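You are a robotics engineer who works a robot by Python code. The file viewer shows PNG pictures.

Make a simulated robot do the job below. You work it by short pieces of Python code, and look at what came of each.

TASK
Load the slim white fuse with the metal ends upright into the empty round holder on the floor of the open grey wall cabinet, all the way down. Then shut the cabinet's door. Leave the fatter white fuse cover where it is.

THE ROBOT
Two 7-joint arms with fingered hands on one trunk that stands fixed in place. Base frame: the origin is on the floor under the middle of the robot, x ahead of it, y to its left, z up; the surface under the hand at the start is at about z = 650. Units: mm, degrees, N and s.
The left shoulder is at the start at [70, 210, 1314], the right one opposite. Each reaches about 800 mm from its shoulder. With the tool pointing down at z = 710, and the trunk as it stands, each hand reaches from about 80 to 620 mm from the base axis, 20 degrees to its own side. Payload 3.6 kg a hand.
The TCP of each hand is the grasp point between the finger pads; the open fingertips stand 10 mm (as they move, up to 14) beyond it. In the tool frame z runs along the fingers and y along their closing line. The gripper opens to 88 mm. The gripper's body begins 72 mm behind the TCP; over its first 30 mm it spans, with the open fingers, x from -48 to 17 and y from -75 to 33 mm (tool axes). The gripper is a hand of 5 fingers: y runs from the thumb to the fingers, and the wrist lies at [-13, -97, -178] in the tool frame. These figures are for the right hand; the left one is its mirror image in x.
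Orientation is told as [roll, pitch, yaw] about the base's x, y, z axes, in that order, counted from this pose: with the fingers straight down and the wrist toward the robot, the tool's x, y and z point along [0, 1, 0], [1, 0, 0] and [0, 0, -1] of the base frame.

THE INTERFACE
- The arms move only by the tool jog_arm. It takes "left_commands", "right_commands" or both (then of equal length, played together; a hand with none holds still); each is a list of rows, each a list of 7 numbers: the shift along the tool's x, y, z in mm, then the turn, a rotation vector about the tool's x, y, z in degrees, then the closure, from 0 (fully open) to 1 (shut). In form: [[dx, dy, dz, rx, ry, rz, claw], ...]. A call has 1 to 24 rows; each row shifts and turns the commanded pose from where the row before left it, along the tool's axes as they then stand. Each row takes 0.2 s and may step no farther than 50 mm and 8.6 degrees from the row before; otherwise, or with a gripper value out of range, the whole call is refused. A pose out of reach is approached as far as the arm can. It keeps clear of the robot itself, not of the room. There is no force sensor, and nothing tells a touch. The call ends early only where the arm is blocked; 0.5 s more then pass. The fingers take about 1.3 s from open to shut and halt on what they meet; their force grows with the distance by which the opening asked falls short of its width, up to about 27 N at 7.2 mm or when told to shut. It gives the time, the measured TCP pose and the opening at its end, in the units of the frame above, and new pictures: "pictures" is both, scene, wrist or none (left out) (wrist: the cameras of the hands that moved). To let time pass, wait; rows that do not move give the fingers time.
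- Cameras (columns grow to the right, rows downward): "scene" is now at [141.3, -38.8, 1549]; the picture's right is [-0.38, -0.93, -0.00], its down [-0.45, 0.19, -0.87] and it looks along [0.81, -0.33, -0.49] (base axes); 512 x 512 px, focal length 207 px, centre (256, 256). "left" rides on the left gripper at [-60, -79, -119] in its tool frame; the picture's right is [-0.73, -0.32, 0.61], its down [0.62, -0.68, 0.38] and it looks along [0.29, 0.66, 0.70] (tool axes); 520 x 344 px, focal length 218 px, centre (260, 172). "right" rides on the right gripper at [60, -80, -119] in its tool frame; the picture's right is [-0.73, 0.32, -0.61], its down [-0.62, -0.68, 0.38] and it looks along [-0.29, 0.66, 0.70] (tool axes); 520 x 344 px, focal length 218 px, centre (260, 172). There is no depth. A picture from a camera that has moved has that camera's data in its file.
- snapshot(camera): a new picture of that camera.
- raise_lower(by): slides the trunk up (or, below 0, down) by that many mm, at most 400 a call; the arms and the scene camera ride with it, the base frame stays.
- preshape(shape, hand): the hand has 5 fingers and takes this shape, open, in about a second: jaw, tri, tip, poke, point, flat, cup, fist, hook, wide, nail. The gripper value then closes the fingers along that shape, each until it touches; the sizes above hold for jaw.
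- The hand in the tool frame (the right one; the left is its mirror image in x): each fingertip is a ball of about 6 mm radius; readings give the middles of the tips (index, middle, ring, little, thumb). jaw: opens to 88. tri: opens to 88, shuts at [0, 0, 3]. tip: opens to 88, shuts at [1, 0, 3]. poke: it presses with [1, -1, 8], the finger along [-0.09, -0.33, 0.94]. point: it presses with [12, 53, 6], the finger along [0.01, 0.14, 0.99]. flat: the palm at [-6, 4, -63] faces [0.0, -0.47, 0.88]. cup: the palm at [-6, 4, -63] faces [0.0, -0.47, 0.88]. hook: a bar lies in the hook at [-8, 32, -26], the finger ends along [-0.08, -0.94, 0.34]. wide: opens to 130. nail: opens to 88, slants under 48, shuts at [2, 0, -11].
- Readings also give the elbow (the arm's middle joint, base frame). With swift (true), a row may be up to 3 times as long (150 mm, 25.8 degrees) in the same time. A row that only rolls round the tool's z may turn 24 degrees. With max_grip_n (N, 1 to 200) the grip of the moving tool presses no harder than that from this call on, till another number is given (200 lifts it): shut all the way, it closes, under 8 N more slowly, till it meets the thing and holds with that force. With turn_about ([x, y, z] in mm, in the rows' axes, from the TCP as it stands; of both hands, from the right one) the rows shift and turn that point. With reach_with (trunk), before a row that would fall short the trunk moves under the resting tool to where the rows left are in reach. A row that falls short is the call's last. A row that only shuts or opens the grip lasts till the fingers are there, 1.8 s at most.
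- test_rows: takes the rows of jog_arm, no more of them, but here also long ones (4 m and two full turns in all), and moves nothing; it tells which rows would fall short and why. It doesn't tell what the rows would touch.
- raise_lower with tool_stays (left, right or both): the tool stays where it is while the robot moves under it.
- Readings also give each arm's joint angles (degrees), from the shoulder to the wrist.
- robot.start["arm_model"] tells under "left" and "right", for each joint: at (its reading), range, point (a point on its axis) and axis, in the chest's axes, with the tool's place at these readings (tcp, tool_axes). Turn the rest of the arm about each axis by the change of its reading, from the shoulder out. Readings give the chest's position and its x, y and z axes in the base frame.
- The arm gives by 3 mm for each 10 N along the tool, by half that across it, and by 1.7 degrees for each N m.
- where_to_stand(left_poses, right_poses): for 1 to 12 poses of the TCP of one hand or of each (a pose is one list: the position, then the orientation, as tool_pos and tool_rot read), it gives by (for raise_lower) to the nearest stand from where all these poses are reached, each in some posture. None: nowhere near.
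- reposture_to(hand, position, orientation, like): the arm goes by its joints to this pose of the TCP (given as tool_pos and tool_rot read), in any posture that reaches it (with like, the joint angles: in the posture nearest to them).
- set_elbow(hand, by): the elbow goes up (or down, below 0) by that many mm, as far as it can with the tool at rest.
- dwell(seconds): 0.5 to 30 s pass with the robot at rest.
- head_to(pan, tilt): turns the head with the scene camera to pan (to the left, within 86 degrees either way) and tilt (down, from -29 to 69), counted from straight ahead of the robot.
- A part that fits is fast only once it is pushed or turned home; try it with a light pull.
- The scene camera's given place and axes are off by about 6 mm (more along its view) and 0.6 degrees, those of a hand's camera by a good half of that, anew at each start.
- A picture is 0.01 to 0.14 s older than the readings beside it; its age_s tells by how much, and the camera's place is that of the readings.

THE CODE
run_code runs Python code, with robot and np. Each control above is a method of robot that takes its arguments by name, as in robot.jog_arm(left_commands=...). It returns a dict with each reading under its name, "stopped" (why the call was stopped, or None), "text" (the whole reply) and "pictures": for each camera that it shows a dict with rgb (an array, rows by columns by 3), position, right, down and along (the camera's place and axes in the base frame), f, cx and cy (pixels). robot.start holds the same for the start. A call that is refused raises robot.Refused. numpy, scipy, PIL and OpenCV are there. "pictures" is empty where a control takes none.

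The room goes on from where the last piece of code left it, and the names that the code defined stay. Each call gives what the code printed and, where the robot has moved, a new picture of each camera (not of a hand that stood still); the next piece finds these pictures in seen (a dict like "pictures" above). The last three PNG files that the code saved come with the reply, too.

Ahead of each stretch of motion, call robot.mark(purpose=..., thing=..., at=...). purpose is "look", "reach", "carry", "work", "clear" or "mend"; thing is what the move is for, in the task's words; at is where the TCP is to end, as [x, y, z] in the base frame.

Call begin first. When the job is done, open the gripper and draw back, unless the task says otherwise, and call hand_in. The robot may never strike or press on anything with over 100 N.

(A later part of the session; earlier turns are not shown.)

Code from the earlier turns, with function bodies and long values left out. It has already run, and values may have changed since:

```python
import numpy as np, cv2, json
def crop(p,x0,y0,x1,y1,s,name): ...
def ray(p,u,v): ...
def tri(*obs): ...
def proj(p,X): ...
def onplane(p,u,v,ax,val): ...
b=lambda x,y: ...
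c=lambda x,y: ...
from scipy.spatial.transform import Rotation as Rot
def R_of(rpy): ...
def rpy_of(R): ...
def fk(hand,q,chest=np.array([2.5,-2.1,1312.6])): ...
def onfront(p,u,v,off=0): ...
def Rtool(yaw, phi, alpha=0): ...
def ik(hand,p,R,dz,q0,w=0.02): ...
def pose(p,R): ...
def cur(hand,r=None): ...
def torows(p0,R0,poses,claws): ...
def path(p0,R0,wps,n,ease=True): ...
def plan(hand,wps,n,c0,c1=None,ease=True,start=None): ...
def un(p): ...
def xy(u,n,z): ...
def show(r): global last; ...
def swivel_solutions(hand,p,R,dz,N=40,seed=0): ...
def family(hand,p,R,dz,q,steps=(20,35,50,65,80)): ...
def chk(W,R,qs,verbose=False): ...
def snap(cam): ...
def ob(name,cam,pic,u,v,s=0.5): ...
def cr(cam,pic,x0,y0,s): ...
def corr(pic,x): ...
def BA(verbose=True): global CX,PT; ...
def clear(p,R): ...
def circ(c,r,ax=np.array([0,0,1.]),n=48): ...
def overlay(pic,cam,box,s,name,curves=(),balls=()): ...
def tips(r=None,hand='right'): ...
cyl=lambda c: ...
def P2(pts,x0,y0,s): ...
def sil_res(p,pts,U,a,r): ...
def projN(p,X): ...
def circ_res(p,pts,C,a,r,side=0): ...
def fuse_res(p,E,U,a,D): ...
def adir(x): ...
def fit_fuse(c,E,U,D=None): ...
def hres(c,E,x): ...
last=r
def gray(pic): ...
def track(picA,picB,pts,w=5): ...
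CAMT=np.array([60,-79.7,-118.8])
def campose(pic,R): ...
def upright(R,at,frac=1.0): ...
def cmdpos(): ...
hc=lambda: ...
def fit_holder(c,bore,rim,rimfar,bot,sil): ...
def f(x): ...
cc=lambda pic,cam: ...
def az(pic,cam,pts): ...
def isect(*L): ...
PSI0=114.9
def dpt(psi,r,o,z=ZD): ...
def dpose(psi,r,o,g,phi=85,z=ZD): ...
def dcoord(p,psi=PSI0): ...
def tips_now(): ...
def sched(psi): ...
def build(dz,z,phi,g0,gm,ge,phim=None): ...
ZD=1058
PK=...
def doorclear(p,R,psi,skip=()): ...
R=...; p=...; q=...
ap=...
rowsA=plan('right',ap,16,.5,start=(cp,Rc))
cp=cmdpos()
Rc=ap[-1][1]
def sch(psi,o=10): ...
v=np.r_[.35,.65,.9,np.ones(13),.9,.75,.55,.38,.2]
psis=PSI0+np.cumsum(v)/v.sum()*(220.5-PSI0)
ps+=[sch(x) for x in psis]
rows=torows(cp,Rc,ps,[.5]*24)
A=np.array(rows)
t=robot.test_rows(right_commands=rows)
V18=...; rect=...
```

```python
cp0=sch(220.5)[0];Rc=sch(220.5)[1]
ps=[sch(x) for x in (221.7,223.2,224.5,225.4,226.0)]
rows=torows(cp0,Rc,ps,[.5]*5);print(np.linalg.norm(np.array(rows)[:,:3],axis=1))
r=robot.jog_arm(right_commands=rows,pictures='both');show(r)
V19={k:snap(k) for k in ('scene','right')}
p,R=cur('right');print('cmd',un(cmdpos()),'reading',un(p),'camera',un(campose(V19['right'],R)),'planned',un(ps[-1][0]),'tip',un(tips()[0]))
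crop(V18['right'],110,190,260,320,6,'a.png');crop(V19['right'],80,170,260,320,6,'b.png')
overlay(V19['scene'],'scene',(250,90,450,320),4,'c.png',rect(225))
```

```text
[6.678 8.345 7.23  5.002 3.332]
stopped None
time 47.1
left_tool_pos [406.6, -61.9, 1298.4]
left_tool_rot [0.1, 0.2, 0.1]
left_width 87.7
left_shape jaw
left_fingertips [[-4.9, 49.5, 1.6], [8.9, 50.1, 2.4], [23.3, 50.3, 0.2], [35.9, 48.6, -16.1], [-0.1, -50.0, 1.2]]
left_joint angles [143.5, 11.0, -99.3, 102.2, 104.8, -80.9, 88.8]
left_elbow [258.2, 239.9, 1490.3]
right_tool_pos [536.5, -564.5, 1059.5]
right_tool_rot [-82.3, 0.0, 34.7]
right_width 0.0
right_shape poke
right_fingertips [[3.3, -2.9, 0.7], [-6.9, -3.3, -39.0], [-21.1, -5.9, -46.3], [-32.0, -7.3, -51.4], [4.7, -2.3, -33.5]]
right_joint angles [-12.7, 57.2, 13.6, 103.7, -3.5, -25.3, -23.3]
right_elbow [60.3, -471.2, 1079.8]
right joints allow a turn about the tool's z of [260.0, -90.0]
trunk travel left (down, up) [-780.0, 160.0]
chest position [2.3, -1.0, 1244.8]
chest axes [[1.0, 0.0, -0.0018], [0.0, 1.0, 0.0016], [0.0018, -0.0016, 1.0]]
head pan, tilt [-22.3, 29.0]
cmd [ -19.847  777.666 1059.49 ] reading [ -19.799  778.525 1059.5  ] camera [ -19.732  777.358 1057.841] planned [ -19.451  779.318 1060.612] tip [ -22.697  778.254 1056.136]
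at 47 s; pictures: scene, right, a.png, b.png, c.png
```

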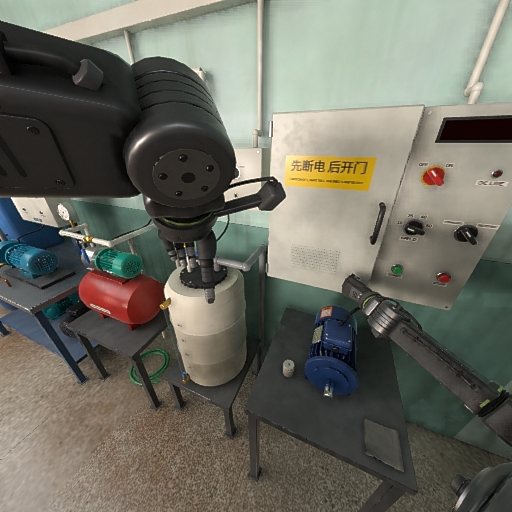

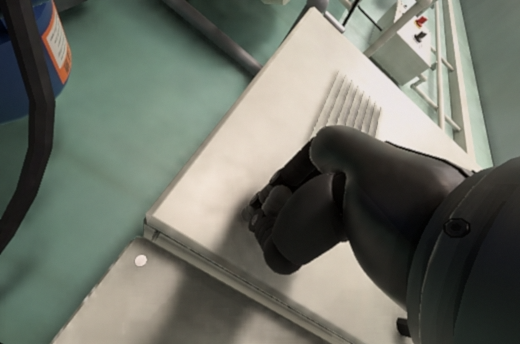

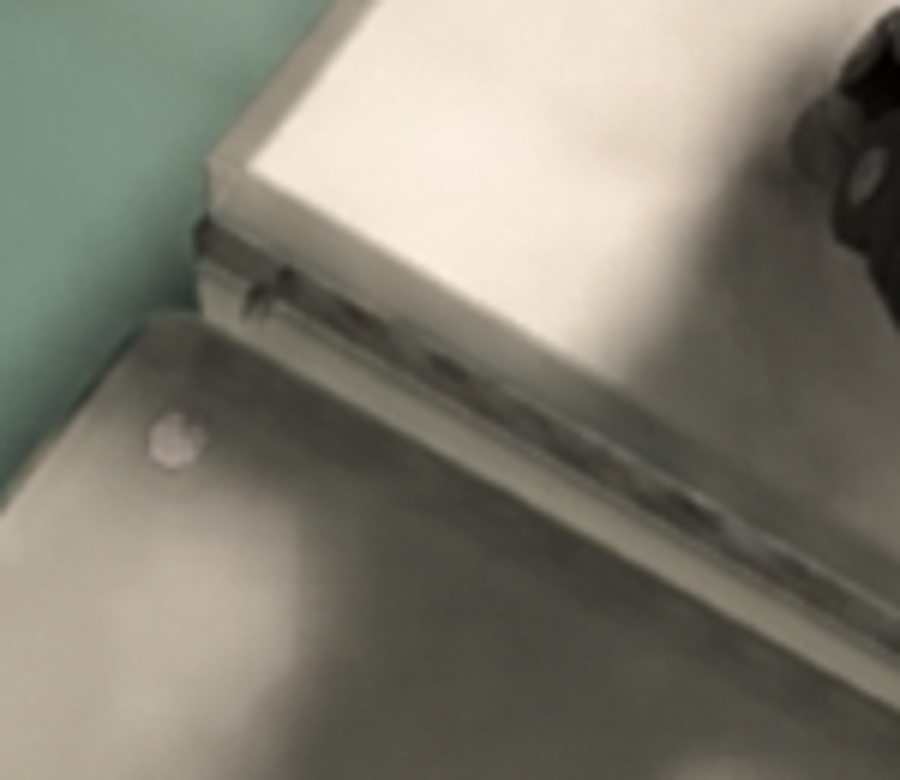

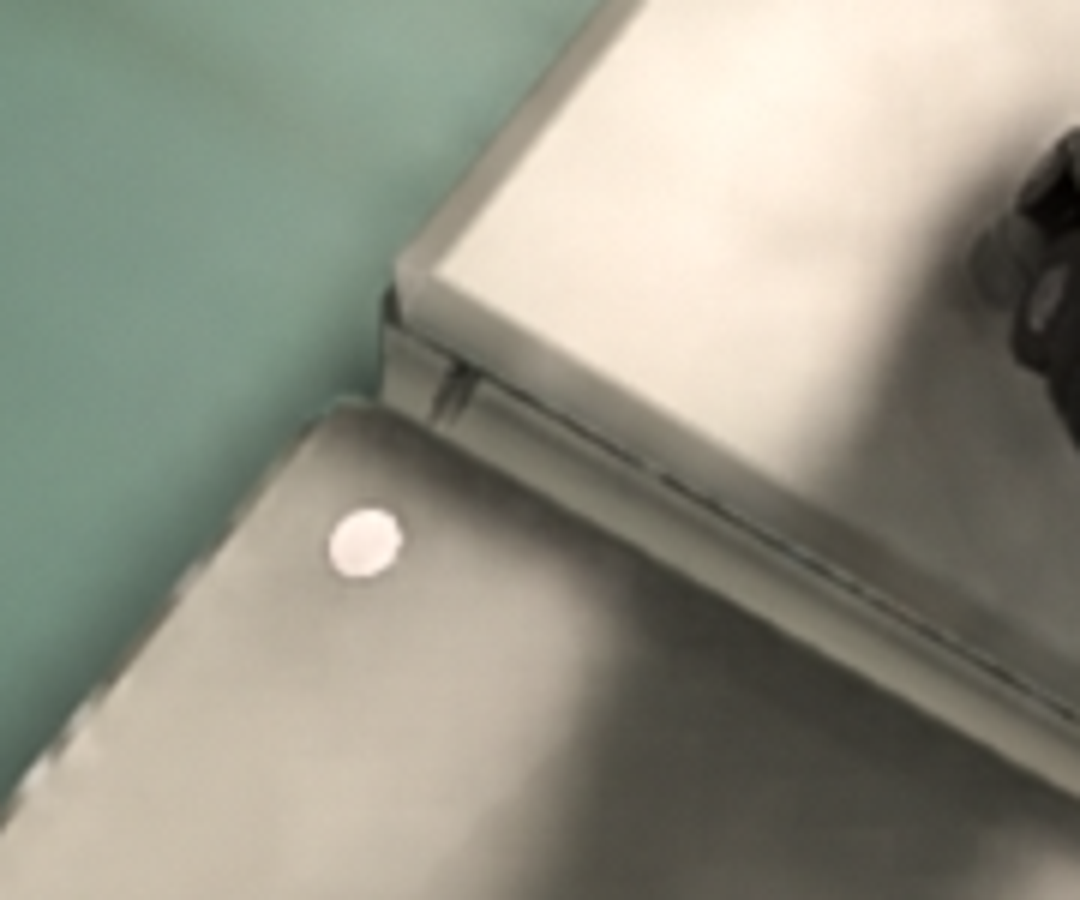

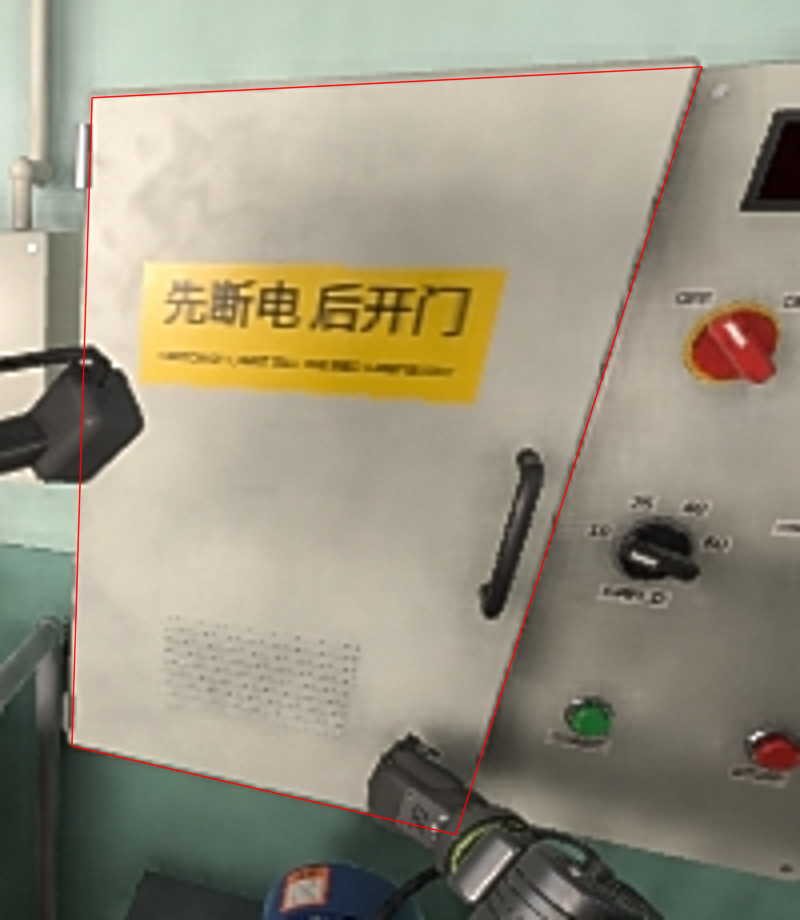

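```python
p0,Rc=sch(226.0);nn=xy(0,1,0)
rows=torows(p0,Rc,[(p0+nn*2.5,Rc),(p0+nn*5,Rc)],[.5]*2)
r=robot.jog_arm(right_commands=rows,pictures='both');show(r)
V20={k:snap(k) for k in ('scene','right')}
p,R=cur('right');print('cmd',un(cmdpos()),'reading',un(p),'camera',un(campose(V20['right'],R)))
print('screw, door corner, cab notch, louvre',track(V19['right'],V20['right'],[(140.5,260),(152,215),(156,236),(340,75)],6))
crop(V20['right'],80,170,260,320,6,'b.png')
```

```text
stopped None
time 48.1
left_tool_pos [406.2, -60.8, 1299.7]
left_tool_rot [0.0, 0.1, 0.1]
left_width 87.7
left_shape jaw
left_fingertips [[-4.9, 49.5, 1.6], [8.9, 50.1, 2.4], [23.3, 50.3, 0.2], [35.9, 48.6, -16.1], [-0.1, -50.0, 1.2]]
left_joint angles [143.4, 10.7, -99.4, 101.9, 104.7, -80.9, 88.7]
left_elbow [258.4, 239.1, 1490.1]
right_tool_pos [537.2, -563.7, 1058.9]
right_tool_rot [-81.9, -0.1, 34.8]
right_width 0.0
right_shape poke
right_fingertips [[2.5, -4.9, 0.9], [-6.9, -3.3, -39.0], [-21.1, -5.9, -46.3], [-32.0, -7.3, -51.4], [4.7, -2.3, -33.5]]
right_joint angles [-11.6, 57.6, 12.5, 102.8, -3.0, -25.2, -23.2]
right_elbow [66.2, -473.5, 1084.8]
right joints allow a turn about the tool's z of [260.0, -90.0]
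trunk travel left (down, up) [-780.0, 160.0]
chest position [0.5, 0.4, 1244.6]
chest axes [[1.0, 0.0002, -0.0008], [-0.0002, 1.0, -0.0001], [0.0008, 0.0001, 1.0]]
head pan, tilt [-22.3, 29.0]
cmd [ -20.3    782.144 1059.076] reading [ -18.738  778.454 1058.9  ] camera [ -18.982  779.876 1058.101]
screw, door corner, cab notch, louvre [[-2.289  3.95 ]
 [-2.044  3.491]
 [-2.025  3.657]
 [ 0.847 -1.364]]
at 48 s; pictures: scene, b.png
```

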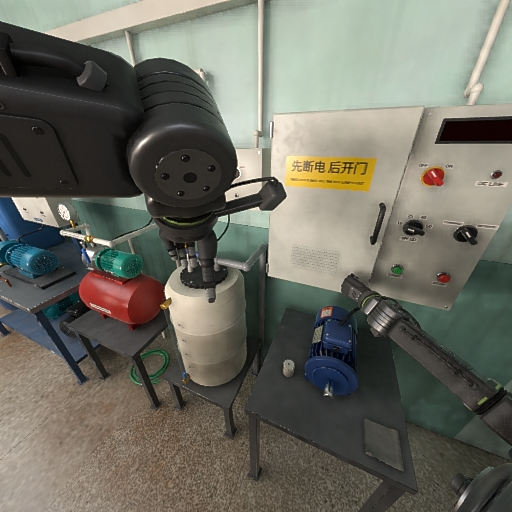

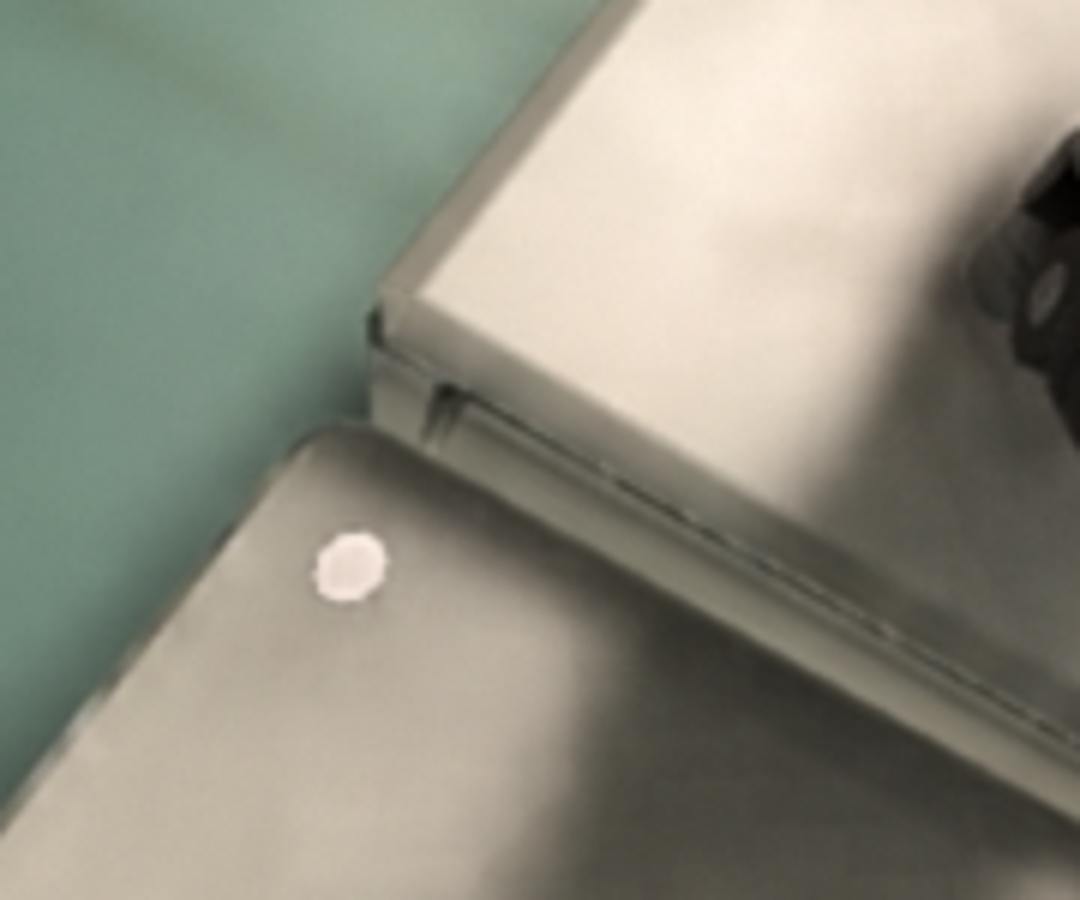

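```python
p0=p0+nn*5
END=p0-nn*130+xy(-15,0,0)
rows=plan('right',[(END,Rc)],7,0.5,0.0,start=(p0,Rc))
t=robot.test_rows(right_commands=rows);print(t['text'])
if 'fall short' not in t['text']:
    robot.mark(purpose='clear',thing="cabinet's door",at=[float(x) for x in END])
    r=robot.jog_arm(right_commands=rows,pictures='none')
    r=robot.preshape(shape='jaw',hand='right');show(r)
    V21={k:snap(k) for k in ('scene','right')}
    overlay(V21['scene'],'scene',(250,90,480,400),3,'a.png',rect(225)+[circ(PT['ct'],20)])
    q=proj(cc(V21['right'],'right'),dpt(225,356,4,1005)).astype(int);print(q)
    overlay(V21['right'],'right',(q[0]-50,q[1]-50,q[0]+70,q[1]+60),8,'b.png',[[dpt(225,r_,4,1005) for r_ in (200,356)]+[dpt(225,356,4,z) for z in (1100,1200)]])
    print('door corner vs panel, scene shift',track(V19['scene'],V21['scene'],[(424,106),(382,205),(376,158),(433,177),(397,270)],5))
```

```text
max step 27.3 mm 0.0 deg
every row is in reach
right fingertips at the last pose, as now bent (base frame): [[433.0, -489.0, 1056.0], [413.0, -457.0, 1072.0], [408.0, -454.0, 1086.0], [405.0, -452.0, 1098.0], [415.0, -459.0, 1059.0]]
stopped None
time 50.9
left_tool_pos [405.7, -62.8, 1298.9]
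left_tool_rot [0.1, 0.2, 0.1]
left_width 87.7
left_shape jaw
left_fingertips [[-4.9, 49.5, 1.6], [8.9, 50.1, 2.4], [23.3, 50.3, 0.2], [35.9, 48.6, -16.1], [-0.1, -50.0, 1.2]]
left_joint angles [143.4, 10.9, -99.3, 102.1, 104.7, -80.9, 88.7]
left_elbow [257.5, 243.0, 1486.0]
right_tool_pos [436.7, -485.4, 1058.2]
right_tool_rot [-82.0, -0.1, 34.8]
right_width 78.7
right_shape jaw
right_fingertips [[3.9, 43.0, 4.2], [-8.7, 42.3, 2.4], [-23.3, 42.4, 2.5], [-36.8, 38.9, -11.6], [0.1, -47.8, 3.0]]
right_joint angles [-35.3, 43.9, 27.7, 130.8, -9.1, -34.4, -25.9]
right_elbow [-31.6, -433.8, 1055.0]
trunk travel left (down, up) [-780.0, 160.0]
chest position [3.4, -1.6, 1243.9]
chest axes [[1.0, 0.0, -0.0014], [0.0, 1.0, 0.0014], [0.0014, -0.0014, 1.0]]
head pan, tilt [-22.3, 29.0]
[157 226]
door corner vs panel, scene shift [[-0.032  0.249]
 [-0.116  0.1  ]
 [-0.437  0.095]
 [-0.246  0.008]
 [-0.28  -0.309]]
at 51 s; pictures: scene, right, a.png, b.png
```

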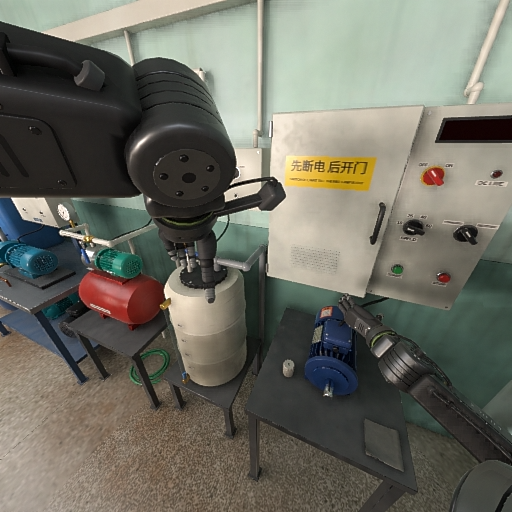

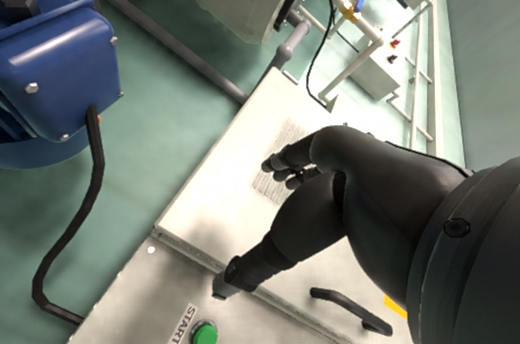

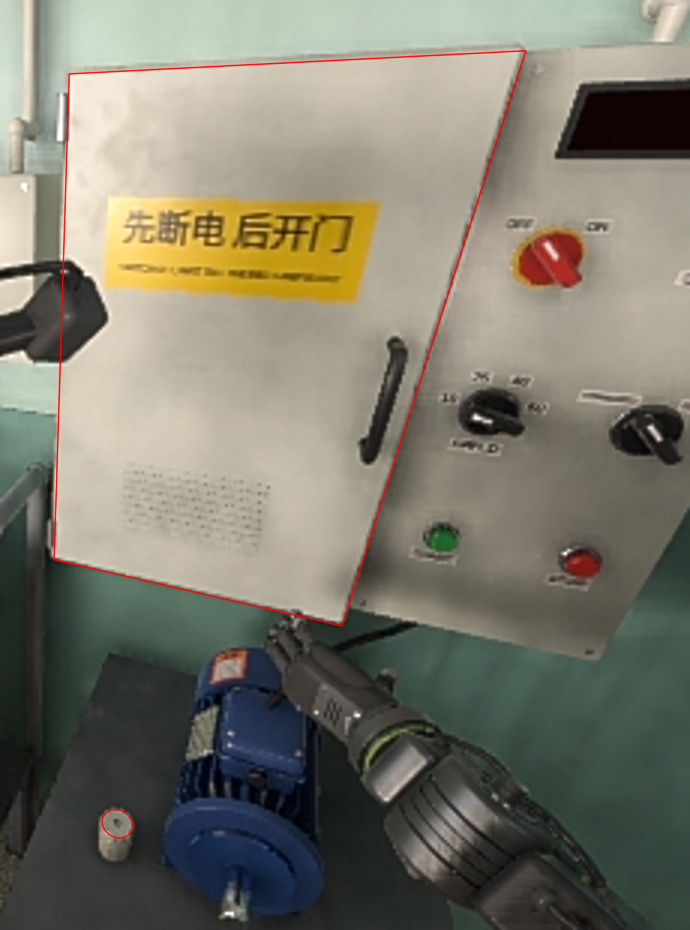

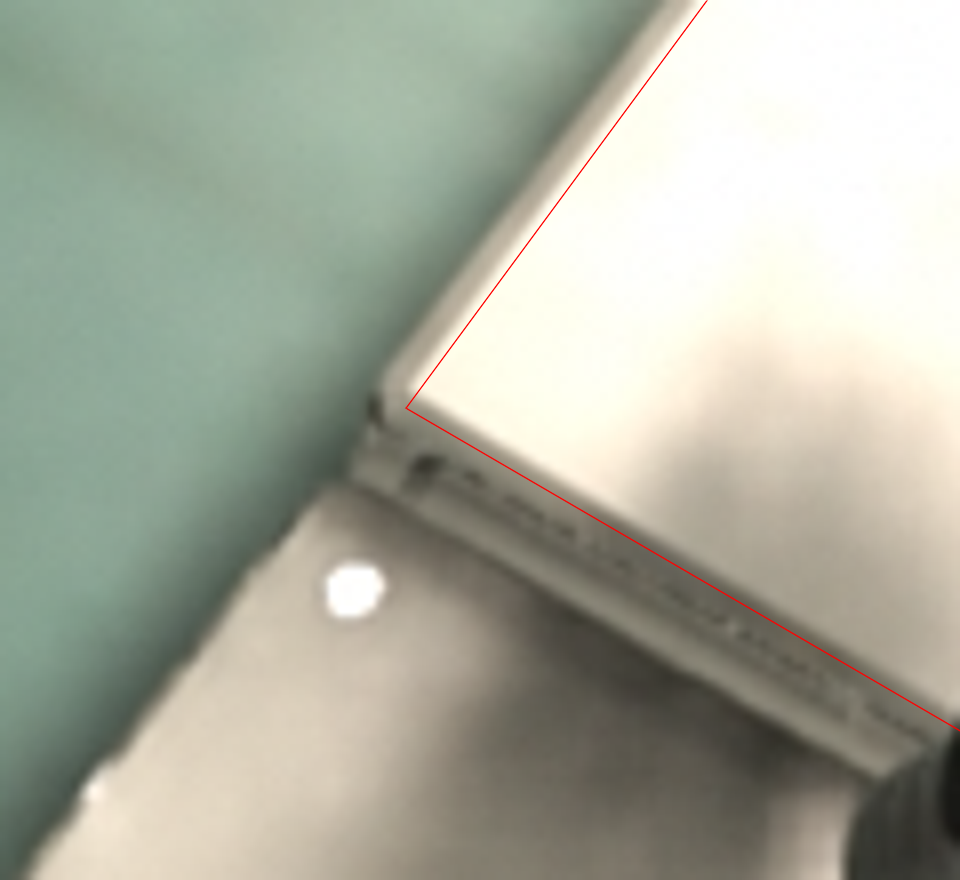

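Request:
hand_in()

```text
Handed in.
```

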